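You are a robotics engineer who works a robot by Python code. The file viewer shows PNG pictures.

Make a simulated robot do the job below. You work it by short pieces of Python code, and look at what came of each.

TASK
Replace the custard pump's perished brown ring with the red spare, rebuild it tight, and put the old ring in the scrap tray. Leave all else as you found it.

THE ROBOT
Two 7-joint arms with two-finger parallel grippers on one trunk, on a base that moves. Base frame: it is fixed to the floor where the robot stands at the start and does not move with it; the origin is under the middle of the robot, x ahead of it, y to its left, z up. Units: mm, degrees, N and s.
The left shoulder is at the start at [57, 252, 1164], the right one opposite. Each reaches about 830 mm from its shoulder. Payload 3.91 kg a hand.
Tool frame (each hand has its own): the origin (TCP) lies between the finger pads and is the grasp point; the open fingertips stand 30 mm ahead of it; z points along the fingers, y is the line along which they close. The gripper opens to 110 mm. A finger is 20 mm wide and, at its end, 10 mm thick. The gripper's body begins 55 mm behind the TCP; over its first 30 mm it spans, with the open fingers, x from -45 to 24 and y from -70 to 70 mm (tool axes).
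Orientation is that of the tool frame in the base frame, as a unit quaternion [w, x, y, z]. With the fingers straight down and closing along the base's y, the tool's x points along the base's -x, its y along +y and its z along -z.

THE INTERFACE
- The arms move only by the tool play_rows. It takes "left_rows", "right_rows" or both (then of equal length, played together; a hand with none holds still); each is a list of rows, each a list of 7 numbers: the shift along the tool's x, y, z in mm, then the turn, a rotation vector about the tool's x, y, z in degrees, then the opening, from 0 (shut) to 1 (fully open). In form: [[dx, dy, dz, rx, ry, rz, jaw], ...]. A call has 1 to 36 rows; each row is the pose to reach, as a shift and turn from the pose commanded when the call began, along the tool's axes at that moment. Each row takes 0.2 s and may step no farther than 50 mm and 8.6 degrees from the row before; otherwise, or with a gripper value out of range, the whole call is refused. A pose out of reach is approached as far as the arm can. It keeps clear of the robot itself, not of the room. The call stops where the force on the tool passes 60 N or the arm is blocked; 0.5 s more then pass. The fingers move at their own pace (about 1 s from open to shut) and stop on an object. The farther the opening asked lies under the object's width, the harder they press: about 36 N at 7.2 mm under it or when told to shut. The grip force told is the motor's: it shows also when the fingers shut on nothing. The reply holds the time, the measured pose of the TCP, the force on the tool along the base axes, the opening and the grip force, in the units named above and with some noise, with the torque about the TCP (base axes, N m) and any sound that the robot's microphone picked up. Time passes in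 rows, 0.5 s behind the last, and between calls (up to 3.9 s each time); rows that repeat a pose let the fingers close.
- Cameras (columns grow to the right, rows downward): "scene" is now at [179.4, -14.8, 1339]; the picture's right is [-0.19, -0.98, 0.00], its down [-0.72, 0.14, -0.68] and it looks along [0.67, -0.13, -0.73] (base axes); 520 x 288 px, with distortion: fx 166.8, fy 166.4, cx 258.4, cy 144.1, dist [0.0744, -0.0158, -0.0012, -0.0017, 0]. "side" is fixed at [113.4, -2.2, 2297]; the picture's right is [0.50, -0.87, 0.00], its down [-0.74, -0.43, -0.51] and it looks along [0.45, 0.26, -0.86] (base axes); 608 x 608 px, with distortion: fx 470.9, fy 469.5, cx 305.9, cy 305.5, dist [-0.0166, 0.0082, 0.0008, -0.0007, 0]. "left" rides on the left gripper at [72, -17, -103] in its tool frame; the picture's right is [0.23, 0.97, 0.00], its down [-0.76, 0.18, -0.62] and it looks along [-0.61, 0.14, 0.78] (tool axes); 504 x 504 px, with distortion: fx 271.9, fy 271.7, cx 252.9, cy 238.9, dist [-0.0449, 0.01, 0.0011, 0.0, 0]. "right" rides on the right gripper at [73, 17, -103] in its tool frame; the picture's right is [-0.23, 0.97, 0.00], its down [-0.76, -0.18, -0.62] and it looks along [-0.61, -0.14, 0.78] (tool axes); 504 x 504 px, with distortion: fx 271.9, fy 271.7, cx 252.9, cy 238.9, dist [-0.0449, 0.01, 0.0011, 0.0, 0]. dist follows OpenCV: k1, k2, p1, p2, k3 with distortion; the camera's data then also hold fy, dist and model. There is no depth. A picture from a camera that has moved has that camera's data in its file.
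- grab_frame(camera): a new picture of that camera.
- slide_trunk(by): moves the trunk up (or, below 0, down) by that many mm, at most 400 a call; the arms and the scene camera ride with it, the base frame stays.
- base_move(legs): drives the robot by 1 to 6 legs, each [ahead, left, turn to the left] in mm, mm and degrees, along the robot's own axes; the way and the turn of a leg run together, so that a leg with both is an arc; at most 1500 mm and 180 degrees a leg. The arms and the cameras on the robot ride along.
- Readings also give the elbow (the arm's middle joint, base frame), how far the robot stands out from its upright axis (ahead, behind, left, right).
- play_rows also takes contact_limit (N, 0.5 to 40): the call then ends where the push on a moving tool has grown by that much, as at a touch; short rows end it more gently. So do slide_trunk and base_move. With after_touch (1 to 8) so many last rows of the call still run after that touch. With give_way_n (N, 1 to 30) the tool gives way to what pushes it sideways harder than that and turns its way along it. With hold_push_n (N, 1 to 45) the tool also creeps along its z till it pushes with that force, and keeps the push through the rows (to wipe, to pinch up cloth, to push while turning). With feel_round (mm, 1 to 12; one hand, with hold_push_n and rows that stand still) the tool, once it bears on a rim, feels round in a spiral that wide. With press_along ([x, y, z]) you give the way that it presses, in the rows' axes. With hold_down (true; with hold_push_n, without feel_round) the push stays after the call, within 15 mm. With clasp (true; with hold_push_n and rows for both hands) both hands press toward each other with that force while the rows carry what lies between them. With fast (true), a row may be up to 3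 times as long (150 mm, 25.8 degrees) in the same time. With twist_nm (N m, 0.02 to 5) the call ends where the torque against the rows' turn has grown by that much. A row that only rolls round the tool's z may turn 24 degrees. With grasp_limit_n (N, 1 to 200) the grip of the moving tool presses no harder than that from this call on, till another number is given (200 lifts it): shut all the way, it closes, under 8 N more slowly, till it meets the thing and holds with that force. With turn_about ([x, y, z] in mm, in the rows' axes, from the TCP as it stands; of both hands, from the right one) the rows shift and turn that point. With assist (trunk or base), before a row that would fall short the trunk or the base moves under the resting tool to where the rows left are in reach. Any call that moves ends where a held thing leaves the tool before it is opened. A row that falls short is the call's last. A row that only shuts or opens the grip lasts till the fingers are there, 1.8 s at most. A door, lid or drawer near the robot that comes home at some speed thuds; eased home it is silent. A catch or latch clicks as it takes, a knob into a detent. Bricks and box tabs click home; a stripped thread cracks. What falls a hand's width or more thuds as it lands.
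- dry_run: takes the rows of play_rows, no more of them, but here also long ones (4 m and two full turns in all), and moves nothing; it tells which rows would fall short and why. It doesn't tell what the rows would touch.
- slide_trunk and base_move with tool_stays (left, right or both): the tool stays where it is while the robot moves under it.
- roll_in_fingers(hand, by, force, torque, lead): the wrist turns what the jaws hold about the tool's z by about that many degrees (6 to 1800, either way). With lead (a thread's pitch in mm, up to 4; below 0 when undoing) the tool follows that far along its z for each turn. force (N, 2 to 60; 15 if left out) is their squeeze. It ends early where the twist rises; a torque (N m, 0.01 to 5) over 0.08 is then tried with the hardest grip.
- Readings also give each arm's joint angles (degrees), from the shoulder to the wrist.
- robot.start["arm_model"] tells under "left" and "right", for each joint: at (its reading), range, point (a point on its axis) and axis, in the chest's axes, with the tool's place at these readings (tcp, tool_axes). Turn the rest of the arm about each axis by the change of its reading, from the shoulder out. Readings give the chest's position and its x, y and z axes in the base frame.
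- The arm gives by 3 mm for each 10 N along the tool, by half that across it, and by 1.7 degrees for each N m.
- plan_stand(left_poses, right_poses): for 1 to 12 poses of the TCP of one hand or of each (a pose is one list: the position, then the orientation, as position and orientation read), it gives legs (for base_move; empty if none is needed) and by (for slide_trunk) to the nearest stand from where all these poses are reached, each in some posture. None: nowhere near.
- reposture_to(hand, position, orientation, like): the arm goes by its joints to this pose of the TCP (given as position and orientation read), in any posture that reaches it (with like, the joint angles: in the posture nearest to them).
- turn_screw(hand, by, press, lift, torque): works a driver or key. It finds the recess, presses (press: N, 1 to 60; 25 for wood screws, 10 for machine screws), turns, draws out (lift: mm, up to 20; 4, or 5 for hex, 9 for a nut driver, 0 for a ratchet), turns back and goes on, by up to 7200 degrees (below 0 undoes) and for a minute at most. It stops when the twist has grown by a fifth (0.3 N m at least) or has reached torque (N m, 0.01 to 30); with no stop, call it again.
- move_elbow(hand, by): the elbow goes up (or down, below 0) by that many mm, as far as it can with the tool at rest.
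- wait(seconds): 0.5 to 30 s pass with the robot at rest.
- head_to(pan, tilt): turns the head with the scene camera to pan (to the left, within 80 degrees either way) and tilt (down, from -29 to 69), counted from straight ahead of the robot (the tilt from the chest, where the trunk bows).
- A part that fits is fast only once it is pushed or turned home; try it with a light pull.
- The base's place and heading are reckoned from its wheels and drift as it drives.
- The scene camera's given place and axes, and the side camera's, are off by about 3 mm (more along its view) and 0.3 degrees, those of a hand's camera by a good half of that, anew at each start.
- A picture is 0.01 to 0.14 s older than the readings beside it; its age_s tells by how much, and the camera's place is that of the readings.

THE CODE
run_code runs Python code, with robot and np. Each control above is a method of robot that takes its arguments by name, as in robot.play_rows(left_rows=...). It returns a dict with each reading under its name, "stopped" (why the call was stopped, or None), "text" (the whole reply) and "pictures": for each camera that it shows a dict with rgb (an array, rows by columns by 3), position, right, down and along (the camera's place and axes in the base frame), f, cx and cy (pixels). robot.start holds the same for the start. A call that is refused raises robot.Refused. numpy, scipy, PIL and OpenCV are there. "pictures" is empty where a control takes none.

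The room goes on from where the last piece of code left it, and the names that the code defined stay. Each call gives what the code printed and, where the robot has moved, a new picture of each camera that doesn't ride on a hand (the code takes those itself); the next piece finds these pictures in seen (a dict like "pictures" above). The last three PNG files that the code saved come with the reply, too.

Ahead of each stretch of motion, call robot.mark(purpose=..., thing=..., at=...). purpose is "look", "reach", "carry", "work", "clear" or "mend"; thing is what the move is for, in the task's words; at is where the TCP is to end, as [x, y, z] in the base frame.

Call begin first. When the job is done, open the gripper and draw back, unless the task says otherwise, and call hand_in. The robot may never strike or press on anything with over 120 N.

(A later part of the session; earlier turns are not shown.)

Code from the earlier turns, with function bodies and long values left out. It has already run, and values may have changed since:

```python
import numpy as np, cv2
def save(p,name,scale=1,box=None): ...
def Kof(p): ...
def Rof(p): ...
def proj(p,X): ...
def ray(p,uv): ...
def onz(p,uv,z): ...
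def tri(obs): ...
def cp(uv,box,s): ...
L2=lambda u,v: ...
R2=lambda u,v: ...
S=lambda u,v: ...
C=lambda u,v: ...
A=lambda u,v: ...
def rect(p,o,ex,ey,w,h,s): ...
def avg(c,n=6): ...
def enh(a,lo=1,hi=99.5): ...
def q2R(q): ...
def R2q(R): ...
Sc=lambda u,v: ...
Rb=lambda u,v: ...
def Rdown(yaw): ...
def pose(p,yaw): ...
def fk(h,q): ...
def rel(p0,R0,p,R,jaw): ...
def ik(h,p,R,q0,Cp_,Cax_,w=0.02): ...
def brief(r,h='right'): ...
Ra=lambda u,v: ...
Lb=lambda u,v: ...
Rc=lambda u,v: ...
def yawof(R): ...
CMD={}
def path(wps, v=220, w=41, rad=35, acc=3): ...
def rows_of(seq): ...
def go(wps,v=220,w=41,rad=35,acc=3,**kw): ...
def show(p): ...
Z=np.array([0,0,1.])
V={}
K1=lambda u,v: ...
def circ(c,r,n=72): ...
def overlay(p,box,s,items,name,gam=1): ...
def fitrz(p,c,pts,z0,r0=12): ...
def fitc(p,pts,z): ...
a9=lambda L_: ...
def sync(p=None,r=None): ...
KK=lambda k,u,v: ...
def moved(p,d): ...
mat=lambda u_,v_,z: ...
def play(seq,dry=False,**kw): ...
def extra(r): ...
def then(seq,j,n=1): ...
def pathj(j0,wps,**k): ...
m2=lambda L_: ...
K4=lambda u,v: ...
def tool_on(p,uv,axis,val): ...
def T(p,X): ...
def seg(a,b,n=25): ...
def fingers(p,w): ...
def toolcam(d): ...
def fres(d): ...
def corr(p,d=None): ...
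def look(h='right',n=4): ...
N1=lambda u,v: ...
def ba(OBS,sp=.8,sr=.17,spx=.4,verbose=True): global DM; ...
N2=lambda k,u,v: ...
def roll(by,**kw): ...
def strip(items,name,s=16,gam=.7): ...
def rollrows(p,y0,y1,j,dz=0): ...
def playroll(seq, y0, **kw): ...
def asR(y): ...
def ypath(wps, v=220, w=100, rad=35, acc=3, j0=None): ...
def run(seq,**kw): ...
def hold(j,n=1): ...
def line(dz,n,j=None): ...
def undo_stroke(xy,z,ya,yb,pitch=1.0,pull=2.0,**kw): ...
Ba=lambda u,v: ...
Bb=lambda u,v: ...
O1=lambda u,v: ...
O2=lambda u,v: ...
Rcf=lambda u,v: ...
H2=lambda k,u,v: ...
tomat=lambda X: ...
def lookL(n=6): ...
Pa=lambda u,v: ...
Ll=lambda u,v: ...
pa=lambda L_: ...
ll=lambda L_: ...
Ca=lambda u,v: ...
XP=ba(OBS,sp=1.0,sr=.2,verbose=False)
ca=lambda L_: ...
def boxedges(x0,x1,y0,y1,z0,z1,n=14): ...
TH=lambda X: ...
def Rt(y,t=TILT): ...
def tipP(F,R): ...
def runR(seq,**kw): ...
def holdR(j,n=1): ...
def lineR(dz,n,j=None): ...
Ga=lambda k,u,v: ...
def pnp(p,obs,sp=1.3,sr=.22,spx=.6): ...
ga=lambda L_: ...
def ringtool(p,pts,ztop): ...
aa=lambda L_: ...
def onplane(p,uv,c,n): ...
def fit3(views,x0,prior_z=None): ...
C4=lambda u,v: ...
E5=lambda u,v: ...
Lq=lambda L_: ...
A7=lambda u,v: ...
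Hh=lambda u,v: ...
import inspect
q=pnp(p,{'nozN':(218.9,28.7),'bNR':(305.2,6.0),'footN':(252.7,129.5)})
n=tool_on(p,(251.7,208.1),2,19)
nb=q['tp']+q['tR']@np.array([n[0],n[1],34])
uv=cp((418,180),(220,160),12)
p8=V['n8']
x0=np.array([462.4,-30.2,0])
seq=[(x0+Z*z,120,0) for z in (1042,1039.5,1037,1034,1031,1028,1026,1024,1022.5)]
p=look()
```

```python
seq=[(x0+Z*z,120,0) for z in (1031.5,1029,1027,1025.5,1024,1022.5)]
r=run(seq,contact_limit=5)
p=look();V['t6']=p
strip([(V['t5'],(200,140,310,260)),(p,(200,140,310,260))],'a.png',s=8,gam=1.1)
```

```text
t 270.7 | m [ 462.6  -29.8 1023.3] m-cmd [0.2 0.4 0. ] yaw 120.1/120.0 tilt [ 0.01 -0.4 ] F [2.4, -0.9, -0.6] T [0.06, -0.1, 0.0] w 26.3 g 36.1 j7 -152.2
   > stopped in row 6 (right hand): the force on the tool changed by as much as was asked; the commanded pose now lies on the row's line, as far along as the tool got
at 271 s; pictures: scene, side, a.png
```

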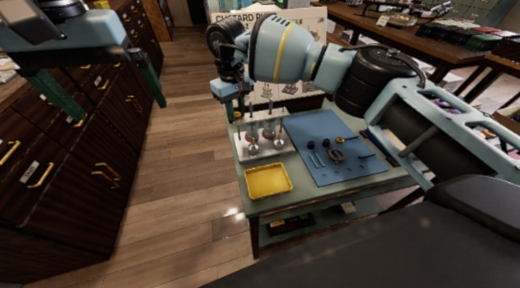

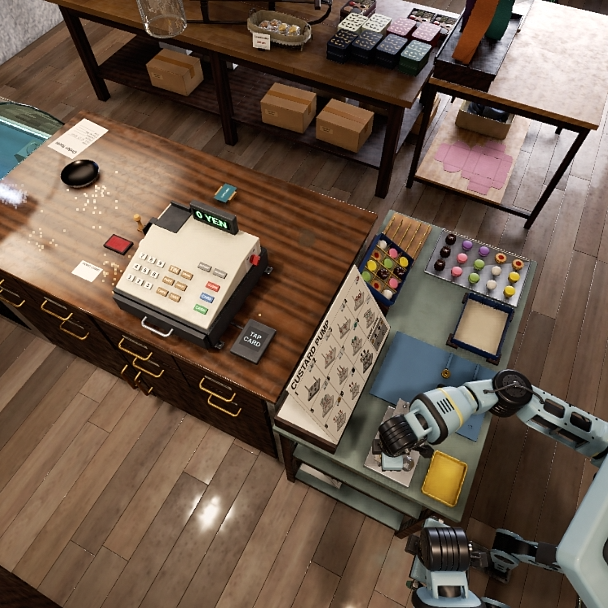

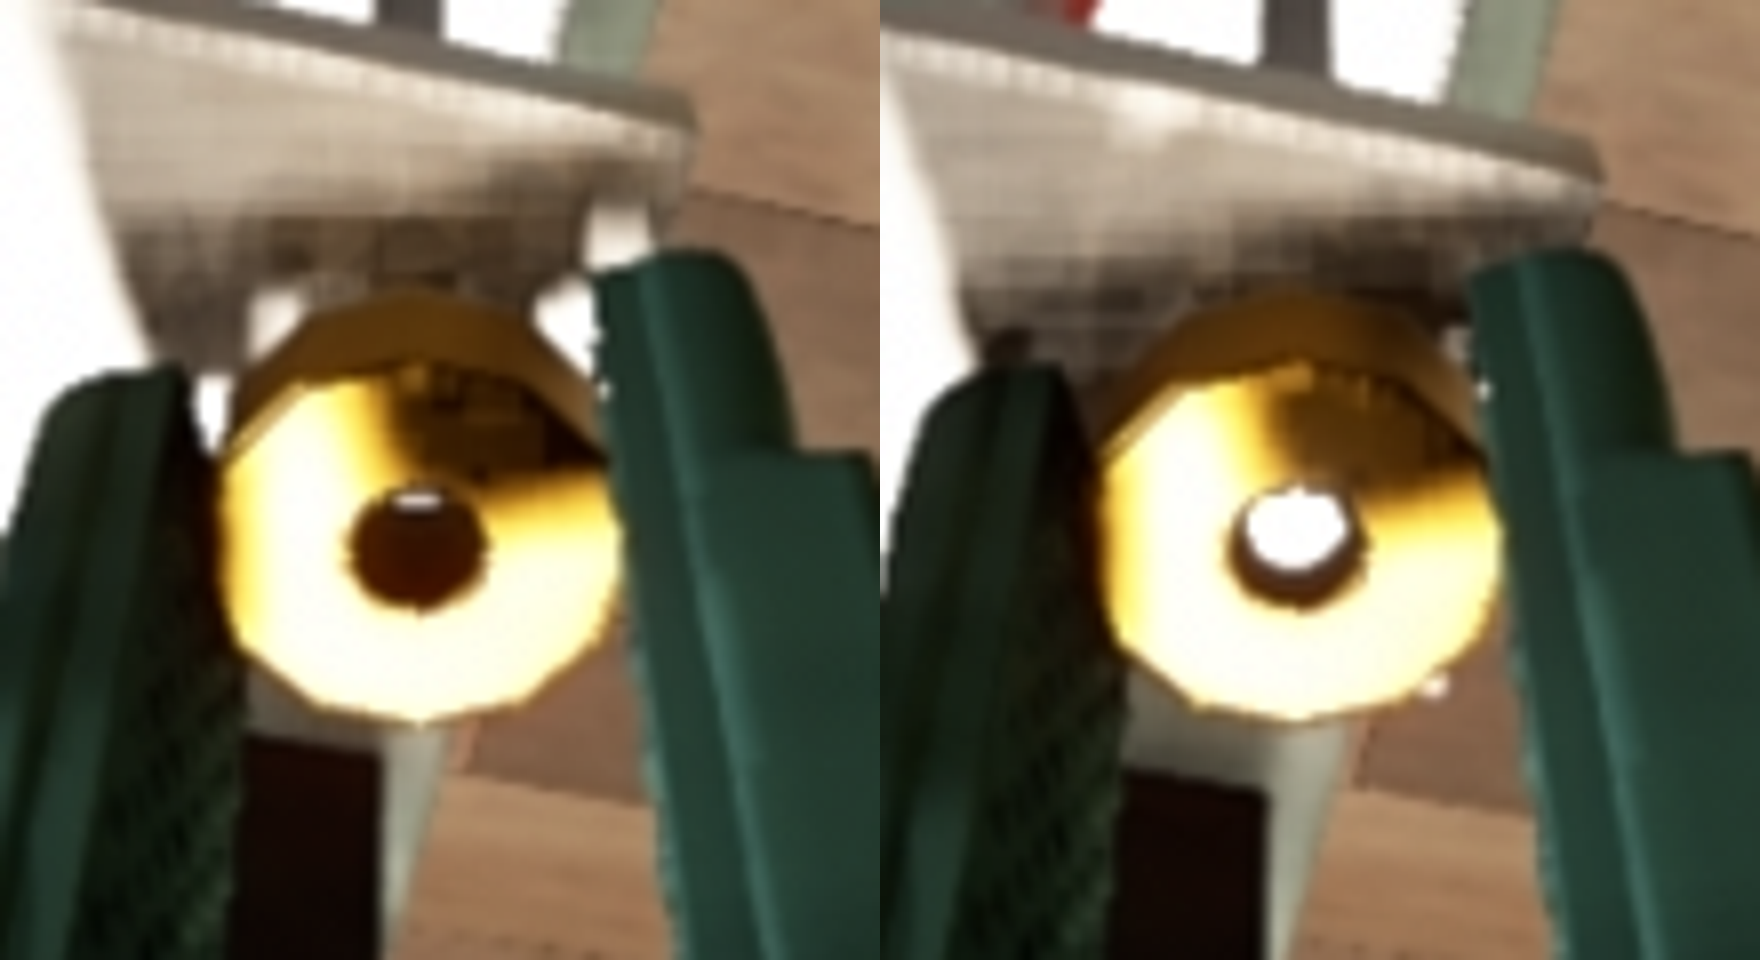

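```python
robot.mark(purpose='work',thing='left brass nut',at=[462.7,-29,1020])
SN=np.array([462.6,-29.05,0]); off=np.array([-1.2,-.2,0])
z0=CMD['p'][2]
rr=rollrows(CMD['p'],120,-181,0)
seq=[]
for i,(p_,y,j) in enumerate(rr):
    f=(120-y)/301
    k=min(1,(i+1)/4)
    c_=(CMD['p']+Rdown(120)@off)*[1,1,0]*(1-k)+SN*k
    seq.append((c_-Rdown(y)@off+Z*(z0-1.6*k-.84*f),y,0))
print(np.array([[*s[0],s[1]] for s in seq]).round(1))
r=run(seq,twist_nm=.3)
p=look();V['t7']=p
strip([(V['t6'],(200,140,310,260)),(p,(200,140,310,260))],'a.png',s=8,gam=1.0)
```

```text
[[ 462.3  -30.3 1022.9  108.4]
 [ 462.   -30.2 1022.4   85.3]
 [ 461.7  -30.  1022.    62.1]
 [ 461.5  -29.6 1021.5   39. ]
 [ 461.4  -29.2 1021.4   15.8]
 [ 461.4  -28.7 1021.4   -7.3]
 [ 461.7  -28.3 1021.3  -30.5]
 [ 462.   -28.  1021.2  -53.7]
 [ 462.5  -27.8 1021.2  -76.8]
 [ 463.   -27.9 1021.1 -100. ]
 [ 463.4  -28.2 1021.  -123.1]
 [ 463.7  -28.5 1021.  -146.3]
 [ 463.8  -29.  1020.9 -169.4]
 [ 463.8  -29.3 1020.9 -181. ]]
t 273.9 | m [ 462.4  -29.8 1022.3] m-cmd [-1.4 -0.5  1.4] yaw 179.1/-181.0 tilt [0.03 0.22] F [-2.1, 5.6, 3.0] T [0.05, -0.03, 0.0] w 26.3 g 36.2 j7 149.4
at 274 s; pictures: scene, side, a.png
```

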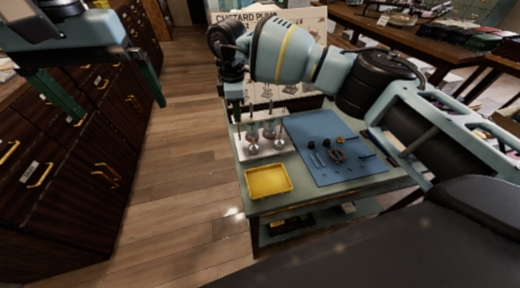

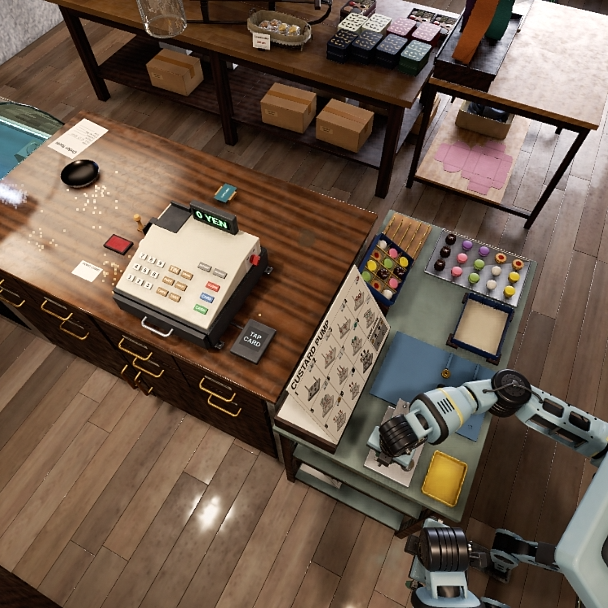

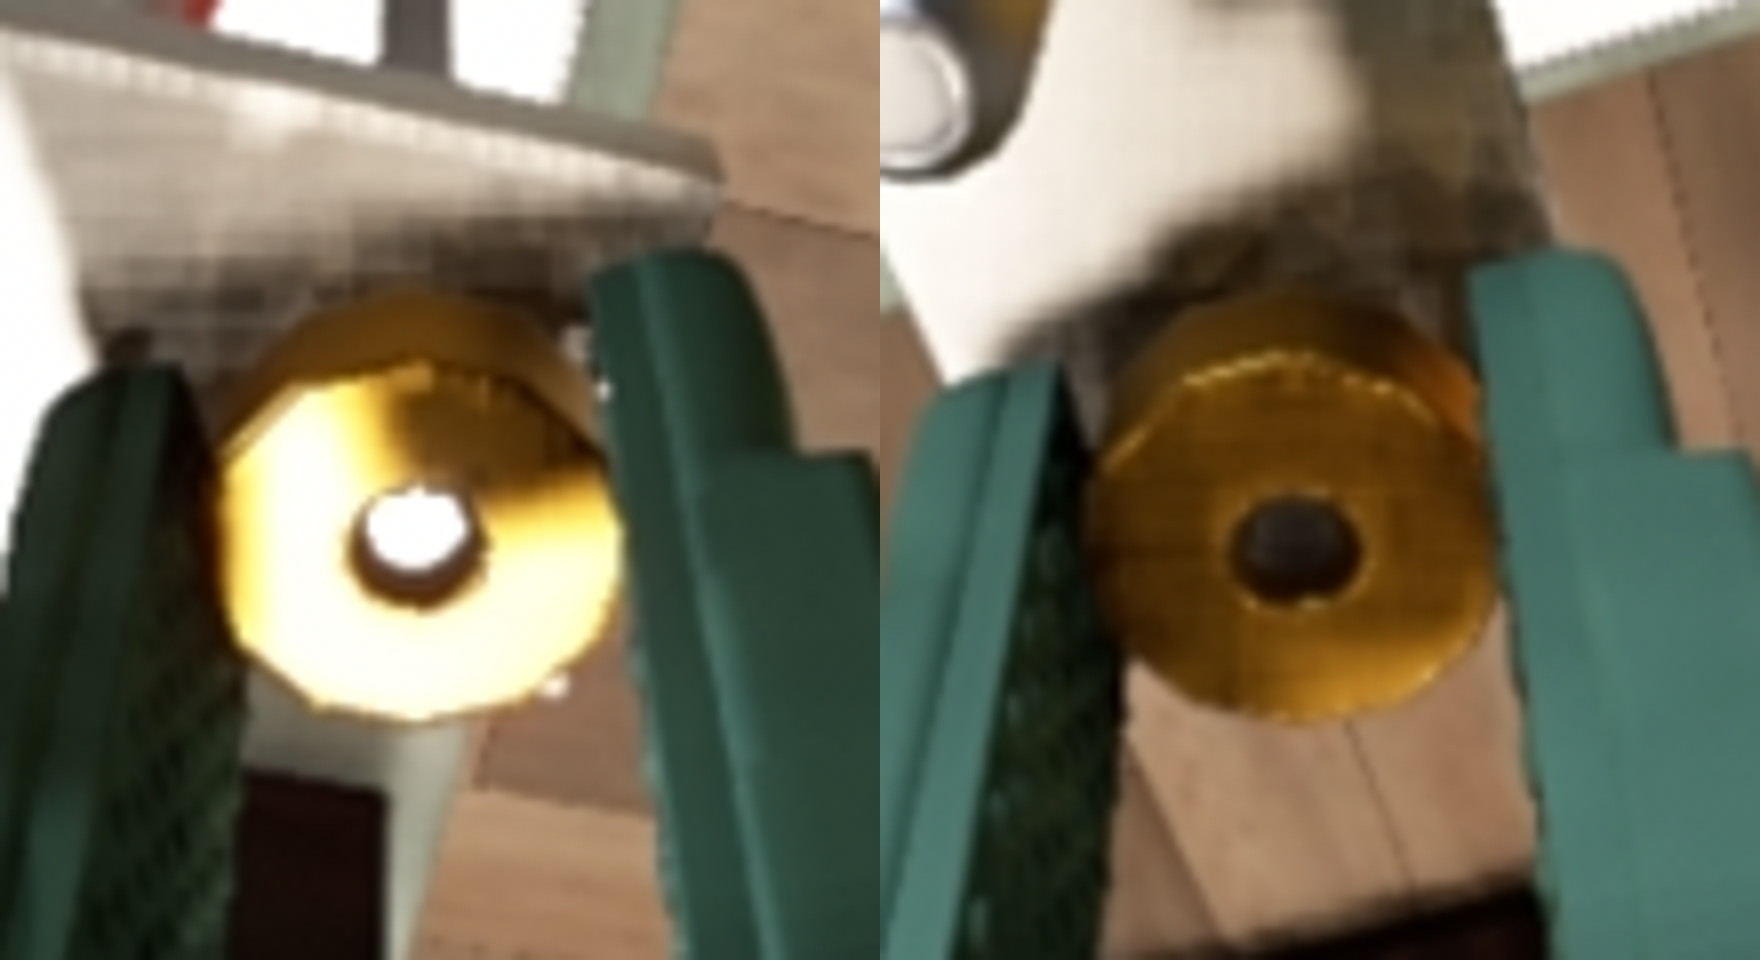

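```python
def tight_stroke(A,B,z,ya,yb,tw=.3,pitch=1.0,jo=36):
    # A: xy at ya, B: xy at yb
    A=np.array([*A,z]);B=np.array([*B,z-pitch*(ya-yb)/360]);y0=CMD['y'];p0=CMD['p'].copy()
    seq=[(p0,y0,jo)]
    back=rollrows(p0,y0,ya,jo)
    for i,(_,y,j) in enumerate(back):
        f=(y-y0)/(ya-y0); seq.append((p0*(1-f)+A*f,y,j))
    seq+=[(A,ya,0)]
    r0=run(seq)
    assert not r0['stopped'] and 24<r0['right_grip_width']<29
    seq=[(A+(B-A)*(ya-y)/(ya-yb),y,0) for _,y,_ in rollrows(A,ya,yb,0)]
    return r0,run(seq,twist_nm=tw)
ims=[]
for k in range(2):
    r0,r=tight_stroke((462.6,-29.1),(462.3,-28.2),1022-.3*k,120,-181)
    V['u%d'%k]=r['c'];V['u%da'%k]=r0['c']
    if r['stopped']: break
strip([(V['u0a'],(215,165,290,240)),(V['u0'],(215,165,290,240)),(r0['c'],(215,165,290,240)),(r['c'],(215,165,290,240))],'a.png',s=6,gam=1.0)
```

```text
t 278.9 | m [ 462.2  -29.3 1023.4] m-cmd [-0.4 -0.2  1.4] yaw 120.4/120.0 tilt [-0.18 -0.2 ] F [1.2, 0.2, 0.6] T [0.02, -0.02, 0.02] w 25.9 g 35.9 j7 -152.4
t 282.0 | m [ 462.2  -29.6 1023.3] m-cmd [-0.1 -1.4  2.1] yaw 179.2/-181.0 tilt [ 0.07 -0.15] F [2.5, -1.4, -0.3] T [0.04, 0.0, 0.04] w 25.9 g 35.7 j7 149.0
t 286.1 | m [ 462.5  -30.2 1022.2] m-cmd [-0.1 -1.1  0.5] yaw 120.3/120.0 tilt [-0.25  0.  ] F [2.7, 2.0, -0.5] T [0.02, -0.06, 0.03] w 26.4 g 35.7 j7 -151.9
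t 289.3 | m [ 462.8  -29.4 1021.9] m-cmd [ 0.5 -1.2  1.1] yaw 179.1/-181.0 tilt [-0.02 -0.19] F [2.2, -0.1, 0.1] T [-0.04, -0.2, 0.02] w 26.1 g 35.7 j7 149.0
at 289 s; pictures: scene, side, a.png
```

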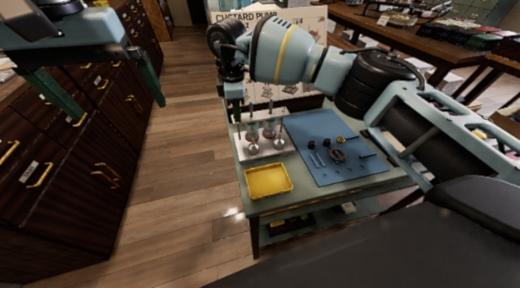

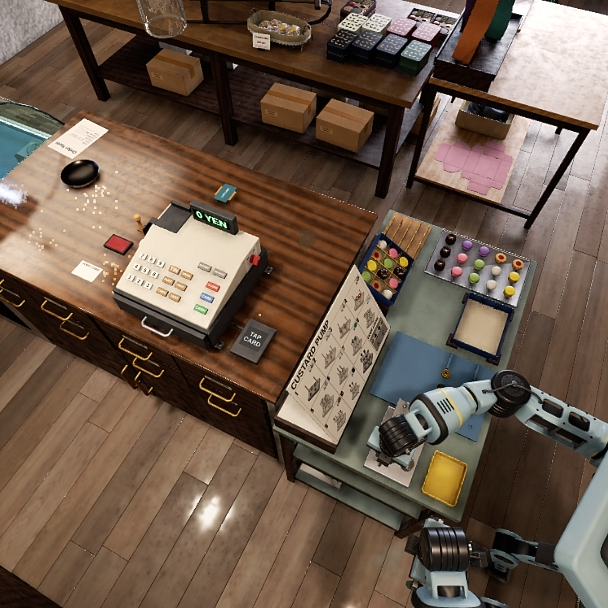

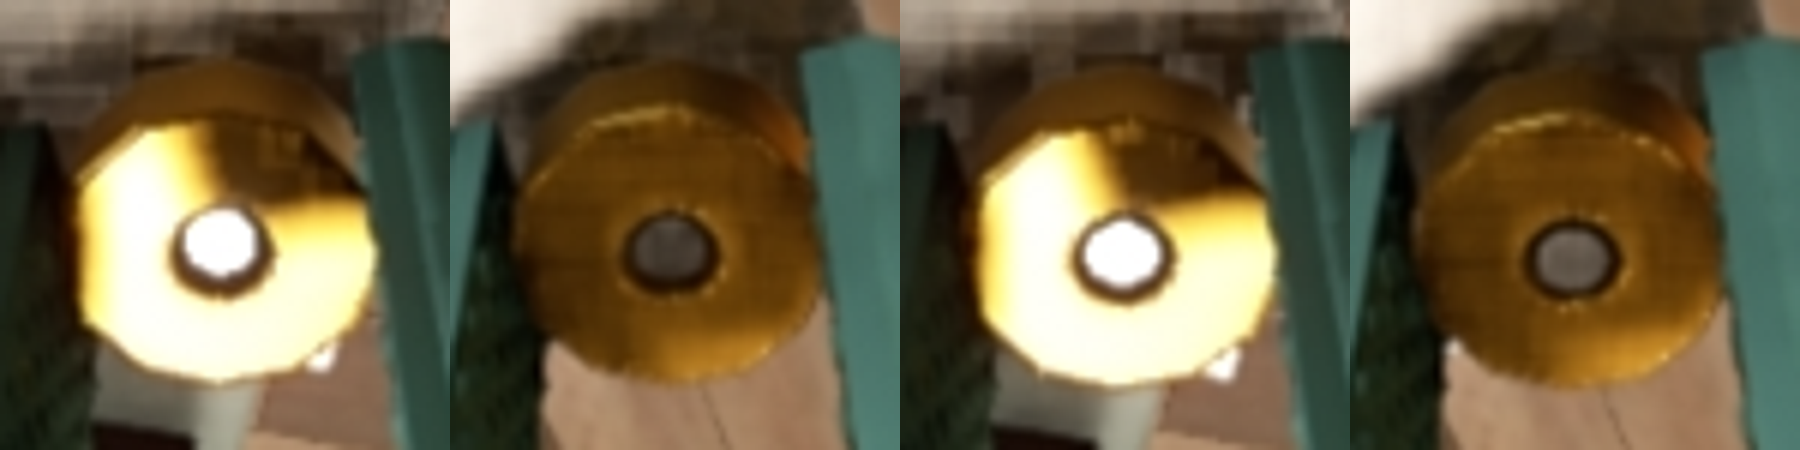

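```python
r0,r=tight_stroke((462.8,-29.1),(462.6,-28.3),1021.2,120,-181,tw=.15)
V['u2']=r['c']
strip([(V['u1'],(225,180,280,235)),(r['c'],(225,180,280,235)),(V['o1'],(222,177,277,232))],'a.png',s=11,gam=.8)
```

```text
t 293.4 | m [ 462.3  -29.3 1021.8] m-cmd [-0.5 -0.2  0.6] yaw 120.6/120.0 tilt [-0.16 -0.17] F [2.8, 1.1, -1.2] T [0.01, -0.01, -0.01] w 26.5 g 36.2 j7 -152.4
t 296.6 | m [ 462.1  -30.8 1021.2] m-cmd [-0.5 -2.5  0.8] yaw 179.1/-181.0 tilt [-0.01 -0.1 ] F [3.2, -1.3, -0.1] T [0.08, -0.04, -0.01] w 26.5 g 36.4 j7 149.1
at 297 s; pictures: scene, side, a.png
```

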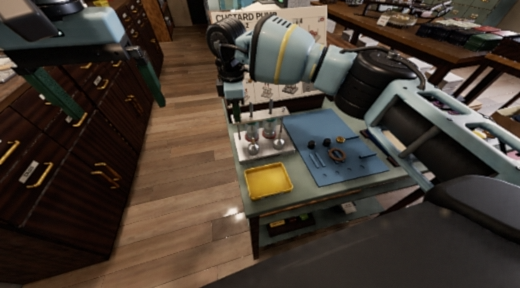

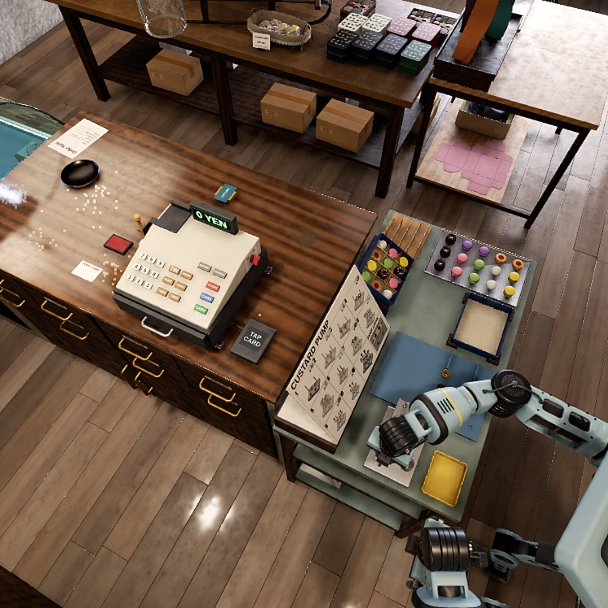

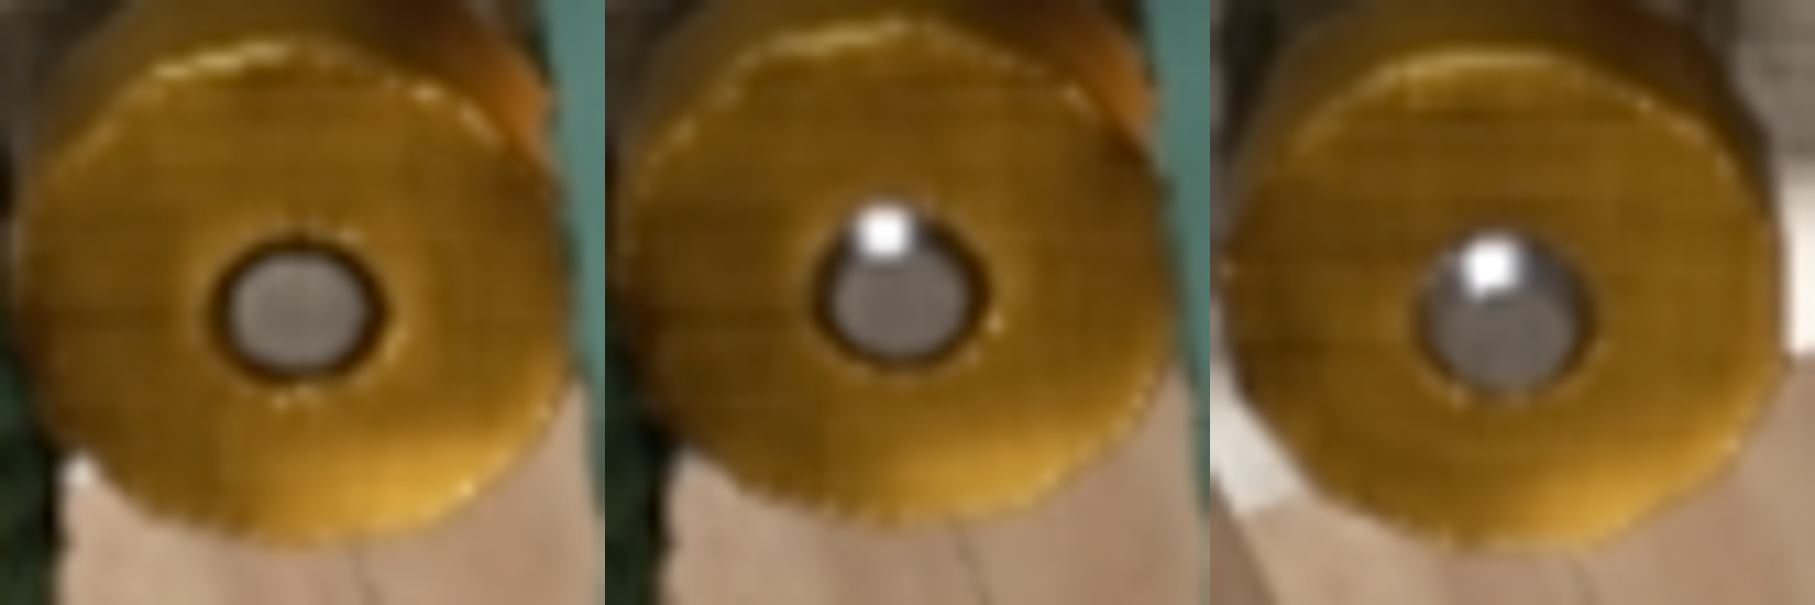

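```python
def regrip(A,z,ya,jo=36):
    A=np.array([*A,z]);y0=CMD['y'];p0=CMD['p'].copy()
    seq=[(p0,y0,jo)]
    for i,(_,y,j) in enumerate(rollrows(p0,y0,ya,jo)):
        f=(y-y0)/(ya-y0); seq.append((p0*(1-f)+A*f,y,j))
    seq+=[(A,ya,0)]
    r0=run(seq); assert not r0['stopped'] and 24<r0['right_grip_width']<29
    return r0
def slow_stroke(B,yb,steps,tw,pitch=1.0):
    A=CMD['p'].copy();ya=CMD['y'];B=np.array([*B,A[2]-pitch*(ya-yb)/360])
    ys=ya-np.cumsum(steps); ys=list(ys[ys>yb])+[yb]
    seq=[(A+(B-A)*(ya-y)/(ya-yb),y,0) for y in ys[:36]]
    return run(seq,twist_nm=tw)
regrip((463.0,-29.1),1020.8,120)
r=slow_stroke((462.9,-28.4),-181,[10,18,18,18,14]+[9]*30,.25)
V['u3']=r['c']; print(r['text'][-700:])
strip([(V['u2'],(225,180,280,235)),(r['c'],(225,180,280,235)),(V['o1'],(222,177,277,232))],'a.png',s=11,gam=.8)
```

```text
t 300.7 | m [ 463.3  -30.3 1020.6] m-cmd [ 0.3 -1.2 -0.2] yaw 120.5/120.0 tilt [-0.11 -0.07] F [-0.2, -2.0, 0.7] T [0.02, -0.01, 0.0] w 26.5 g 35.9 j7 -152.2
t 307.1 | m [ 462.7  -30.3 1020.6] m-cmd [-0.2 -1.9  0.6] yaw 179.2/-181.0 tilt [ 0.06 -0.12] F [2.8, -1.0, -0.1] T [0.06, -0.03, 0.04] w 26.5 g 35.8 j7 148.8
eft_elbow: [30.4, -356.9, 1283.9]
right_position: [463.2, -28.9, 1020.7]
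right_orientation: [-0.001, 1.0, -0.006, 0.0]
right_contact_force: [2.8, -1.0, -0.1]
right_torque: [0.06, -0.03, 0.04]
right_grip_width: 26.5
right_grasp_force: 35.8
right_joint angles: [113.6, 13.9, -81.6, 64.1, -93.8, 97.5, 148.8]
right_elbow: [706.5, -216.1, 1170.8]
right joints allow a turn about the tool's z of: [20.0, -320.0]
trunk travel left (down, up): [-427.0, 87.0]
robot x, y, heading: [457.7, -641.2, 97.8]
stands out: [664.0, 280.0, 452.0, 377.0]
chest position: [455.3, -603.4, 1175.2]
chest axes: [[-0.1283, 0.9069, -0.4013], [-0.9902, -0.1399, 0.0004], [-0.0558, 0.3973, 0.916]]
head pan, tilt: [-18.1, 47.9]
at 307 s; pictures: scene, side, a.png
```

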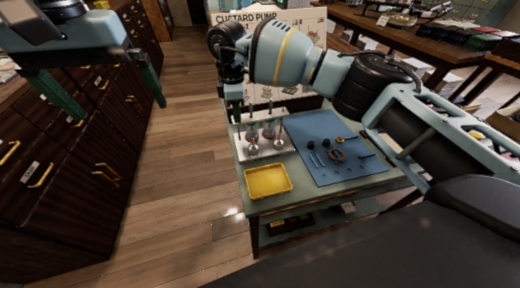

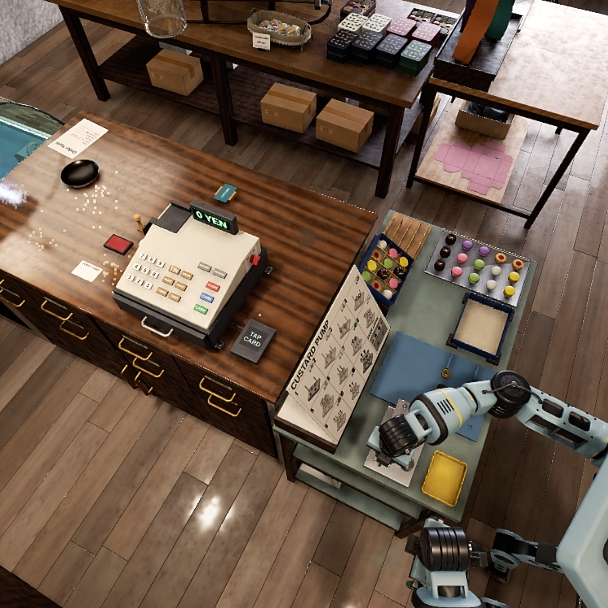

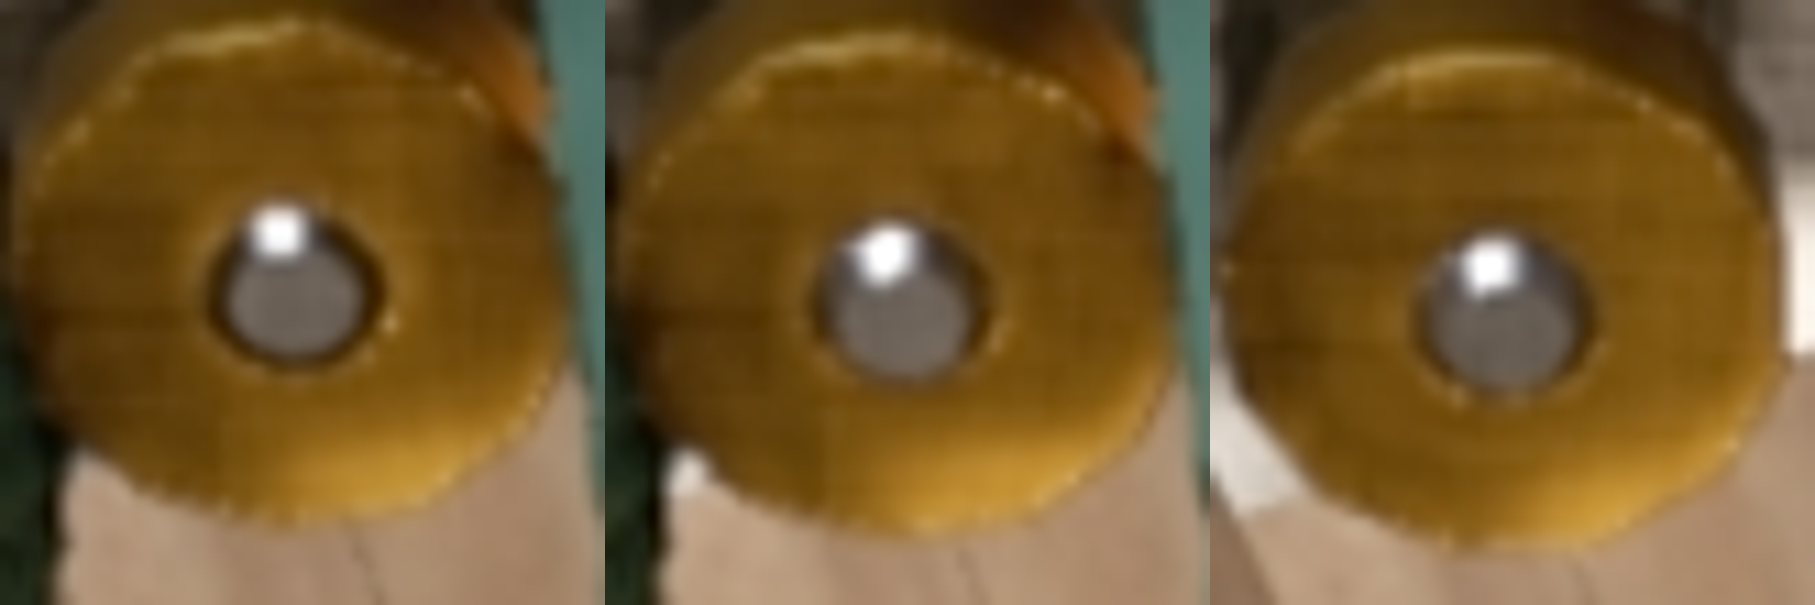

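```python
regrip((463.0,-29.1),1020.3,59)
r=slow_stroke((463.1,-28.5),-181,[5]+[8]*34,.25)
V['u4']=r['c']
strip([(V['u3'],(225,180,280,235)),(r['c'],(225,180,280,235)),(V['o1'],(222,177,277,232))],'a.png',s=11,gam=.8)
```

```text
t 310.8 | m [ 462.2  -29.1 1021.9] m-cmd [-0.8 -0.   1.6] yaw 59.6/59.0 tilt [-0.12  0.11] F [0.2, 0.4, -0.1] T [-0.05, -0.02, 0.0] w 26.5 g 36.0 j7 -91.3
t 317.4 | m [ 463.4  -29.4 1020.9] m-cmd [ 0.3 -0.9  1.3] yaw 178.9/-181.0 tilt [0.1  0.01] F [3.5, 2.0, 0.6] T [0.02, 0.01, 0.07] w 26.5 g 35.7 j7 149.2
at 317 s; pictures: scene, side, a.png
```

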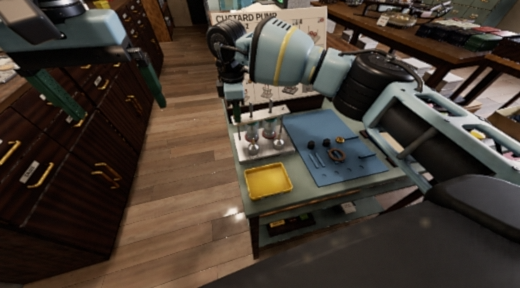

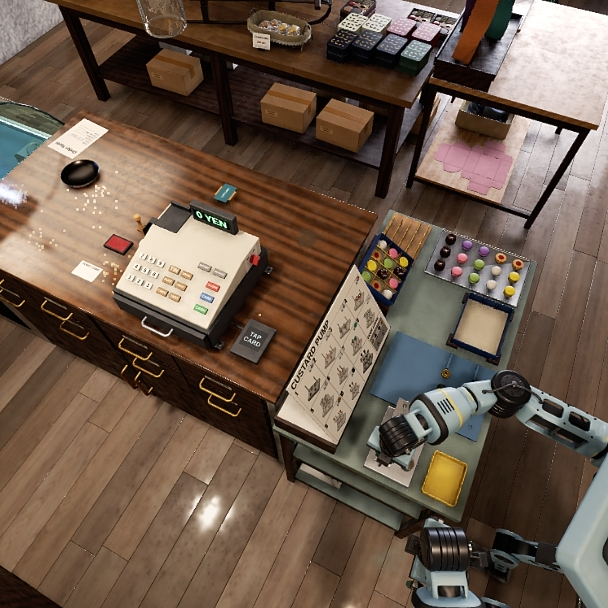

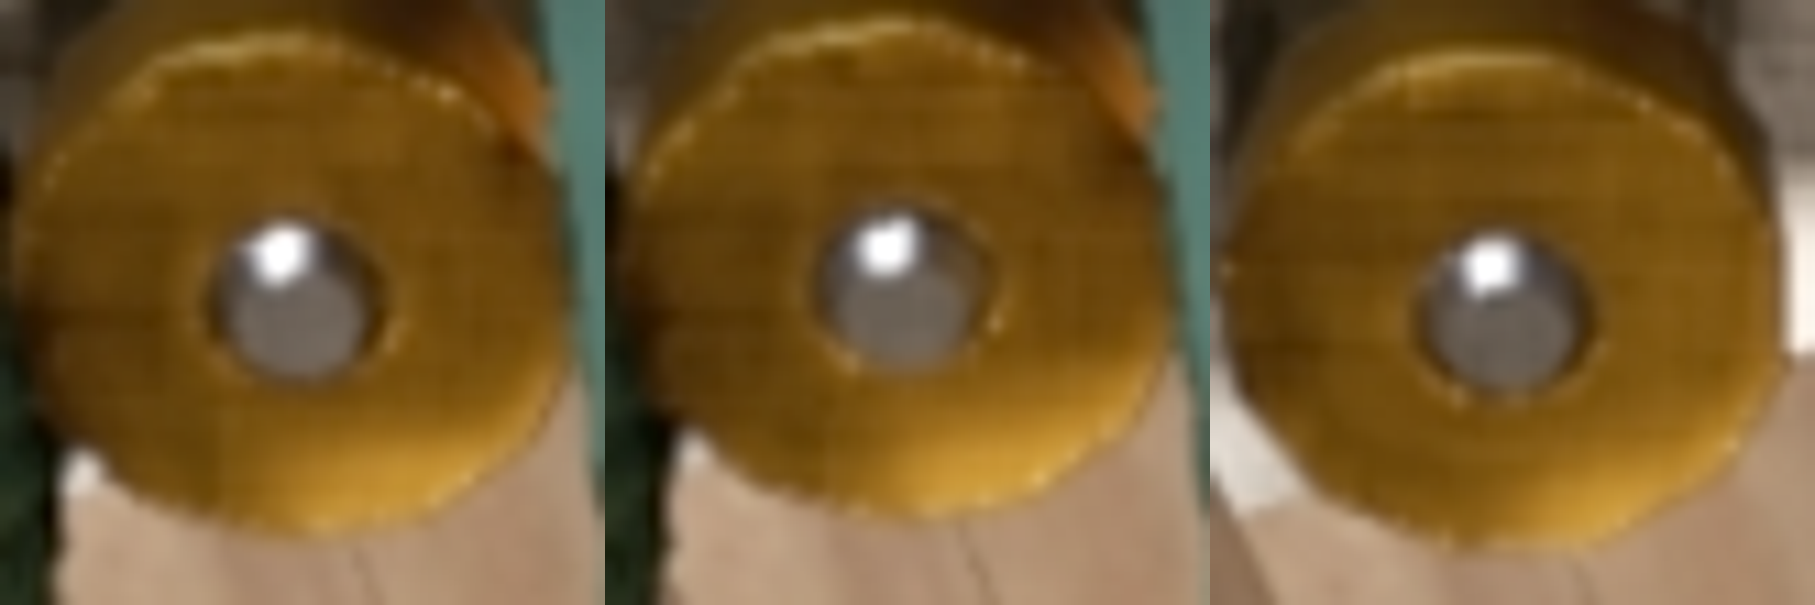

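```python
L=lookL();V['Lu4']=L
strip([(V['Lt4'],(0,110,110,220)),(L,(0,110,110,220))],'a.png',s=8,gam=.8)
S=avg('scene',8)
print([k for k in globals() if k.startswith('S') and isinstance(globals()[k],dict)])
pts=np.array([XP[k] for k in ['plNR','plNL','plFR','plFL','studF','rodtopF','nozF','bFR']])
overlay(S,(220,85,300,165),12,[pts],'b.png')
p=look()
strip([(V['o1'],(152,20,372,260)),(p,(152,20,372,260))],'c.png',s=4,gam=1.0)
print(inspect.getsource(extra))
```

```text
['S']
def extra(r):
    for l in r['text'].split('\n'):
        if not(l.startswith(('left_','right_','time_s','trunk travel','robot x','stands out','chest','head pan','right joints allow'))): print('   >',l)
at 317 s; pictures: a.png, b.png, c.png
```

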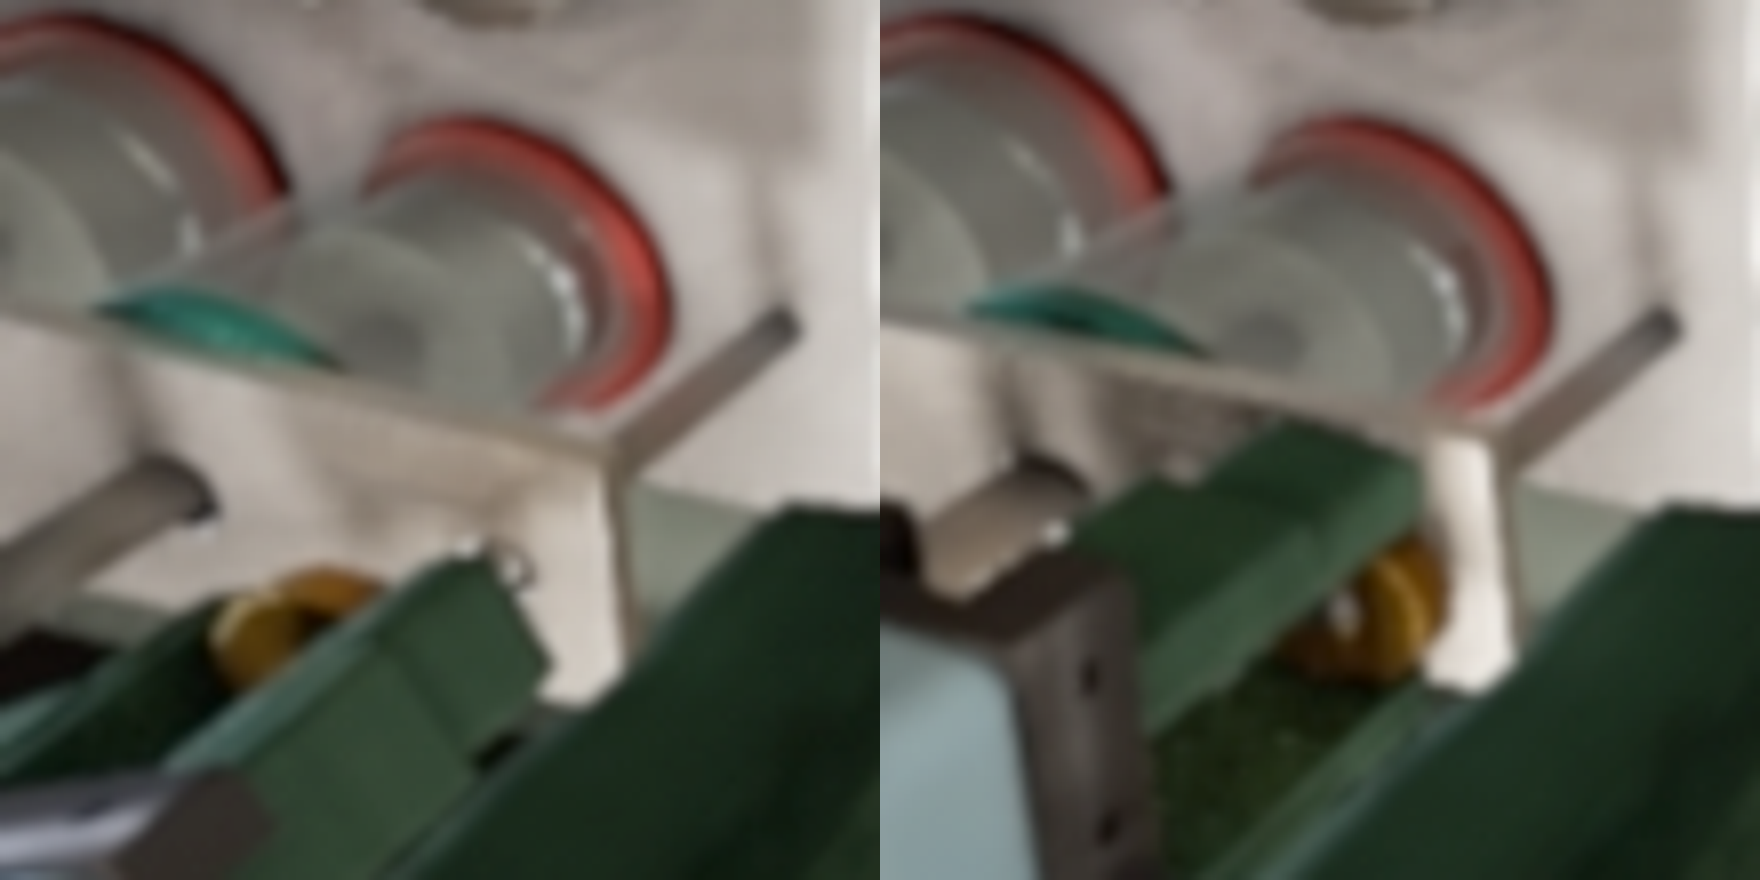

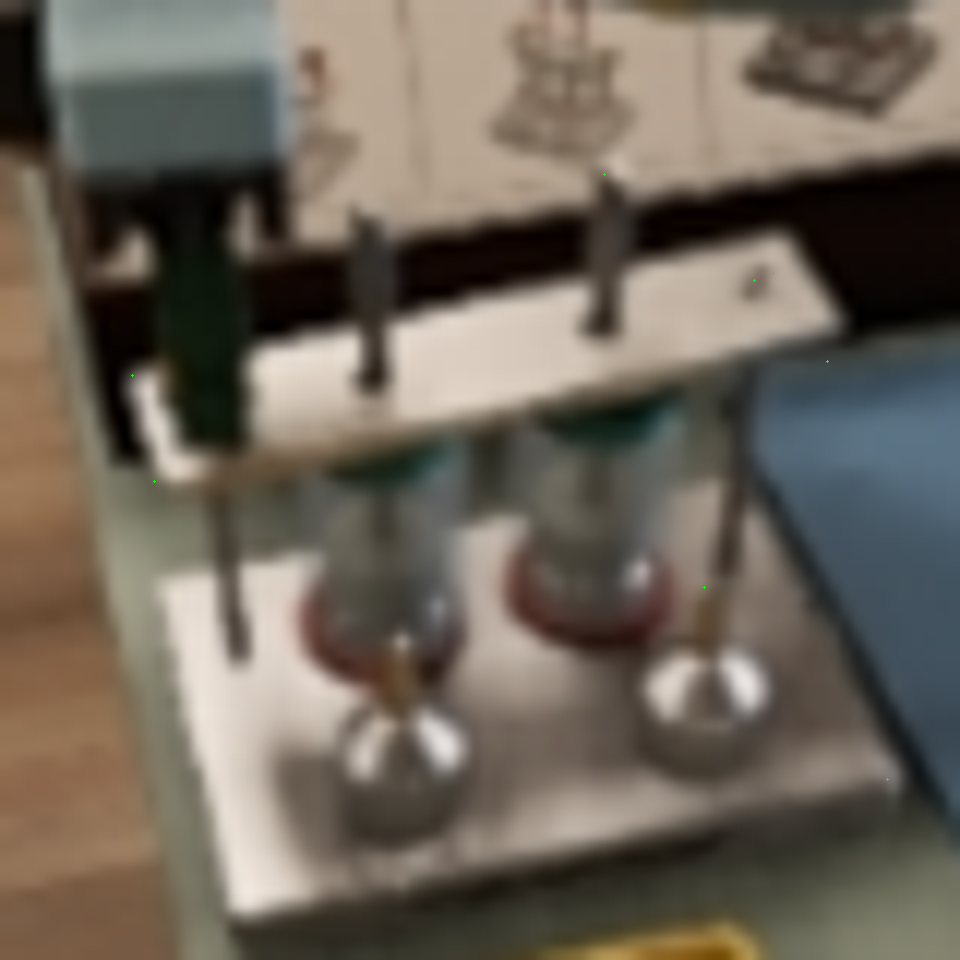

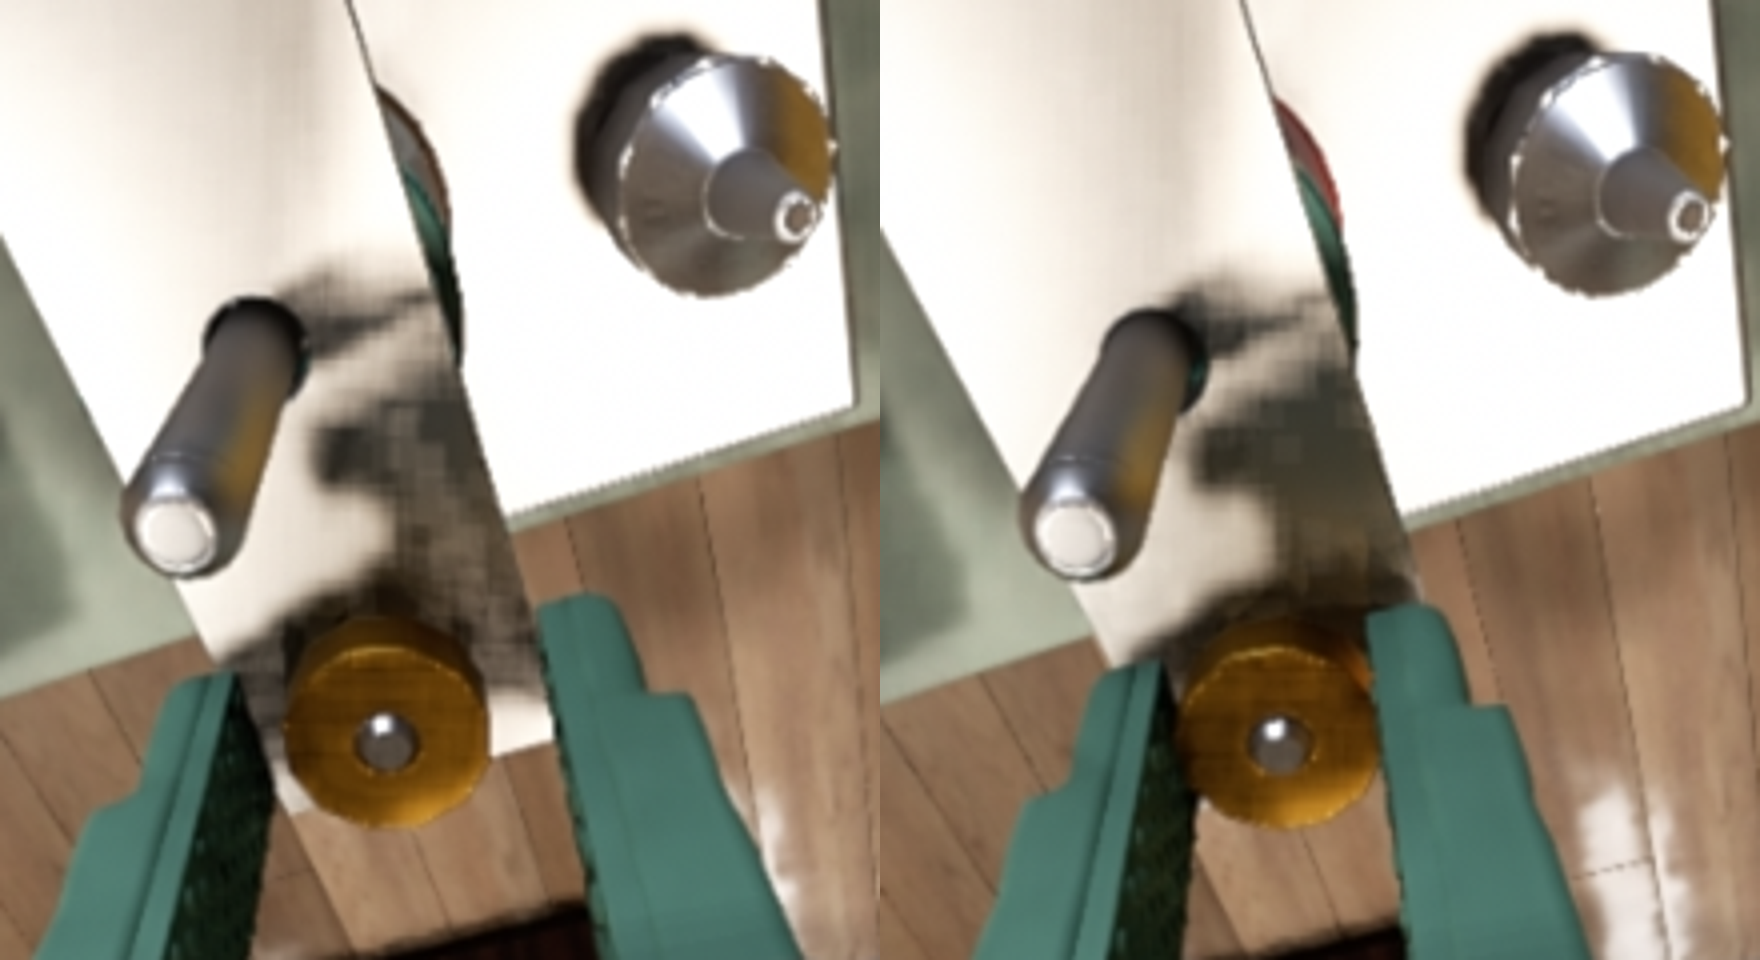

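```python
V['Su4']=S
robot.mark(purpose='mend',thing='left brass nut',at=[463,-29.1,1020.5])
A=CMD['p'].copy();B=np.array([463.0,-29.1,A[2]+.84])
seq=[(A+(B-A)*(y+181)/301,y,0) for _,y,_ in rollrows(A,-181,120,0)]
r=run(seq);V['u5']=r['c']
S=avg('scene',8);V['Su5']=S
pts=np.array([XP[k] for k in ['plNR','plNL','plFR','plFL','studF','rodtopF','nozF','bFR']])
overlay(S,(220,85,300,165),12,[pts],'b.png')
L=lookL();V['Lu5']=L
strip([(V['Lt4'],(0,110,110,220)),(L,(0,110,110,220))],'a.png',s=8,gam=.8)
strip([(V['u0a'],(0,60,330,260)),(r['c'],(0,60,330,260))],'c.png',s=3,gam=1.0)
```

```text
t 320.7 | m [ 462.9  -29.4 1022.5] m-cmd [-0.1 -0.3  2. ] yaw 120.5/120.0 tilt [-0.01 -0.03] F [2.4, 0.3, 3.9] T [-0.04, -0.02, -0.02] w 26.5 g 36.2 j7 -152.4
at 321 s; pictures: scene, side, b.png, a.png, c.png
```

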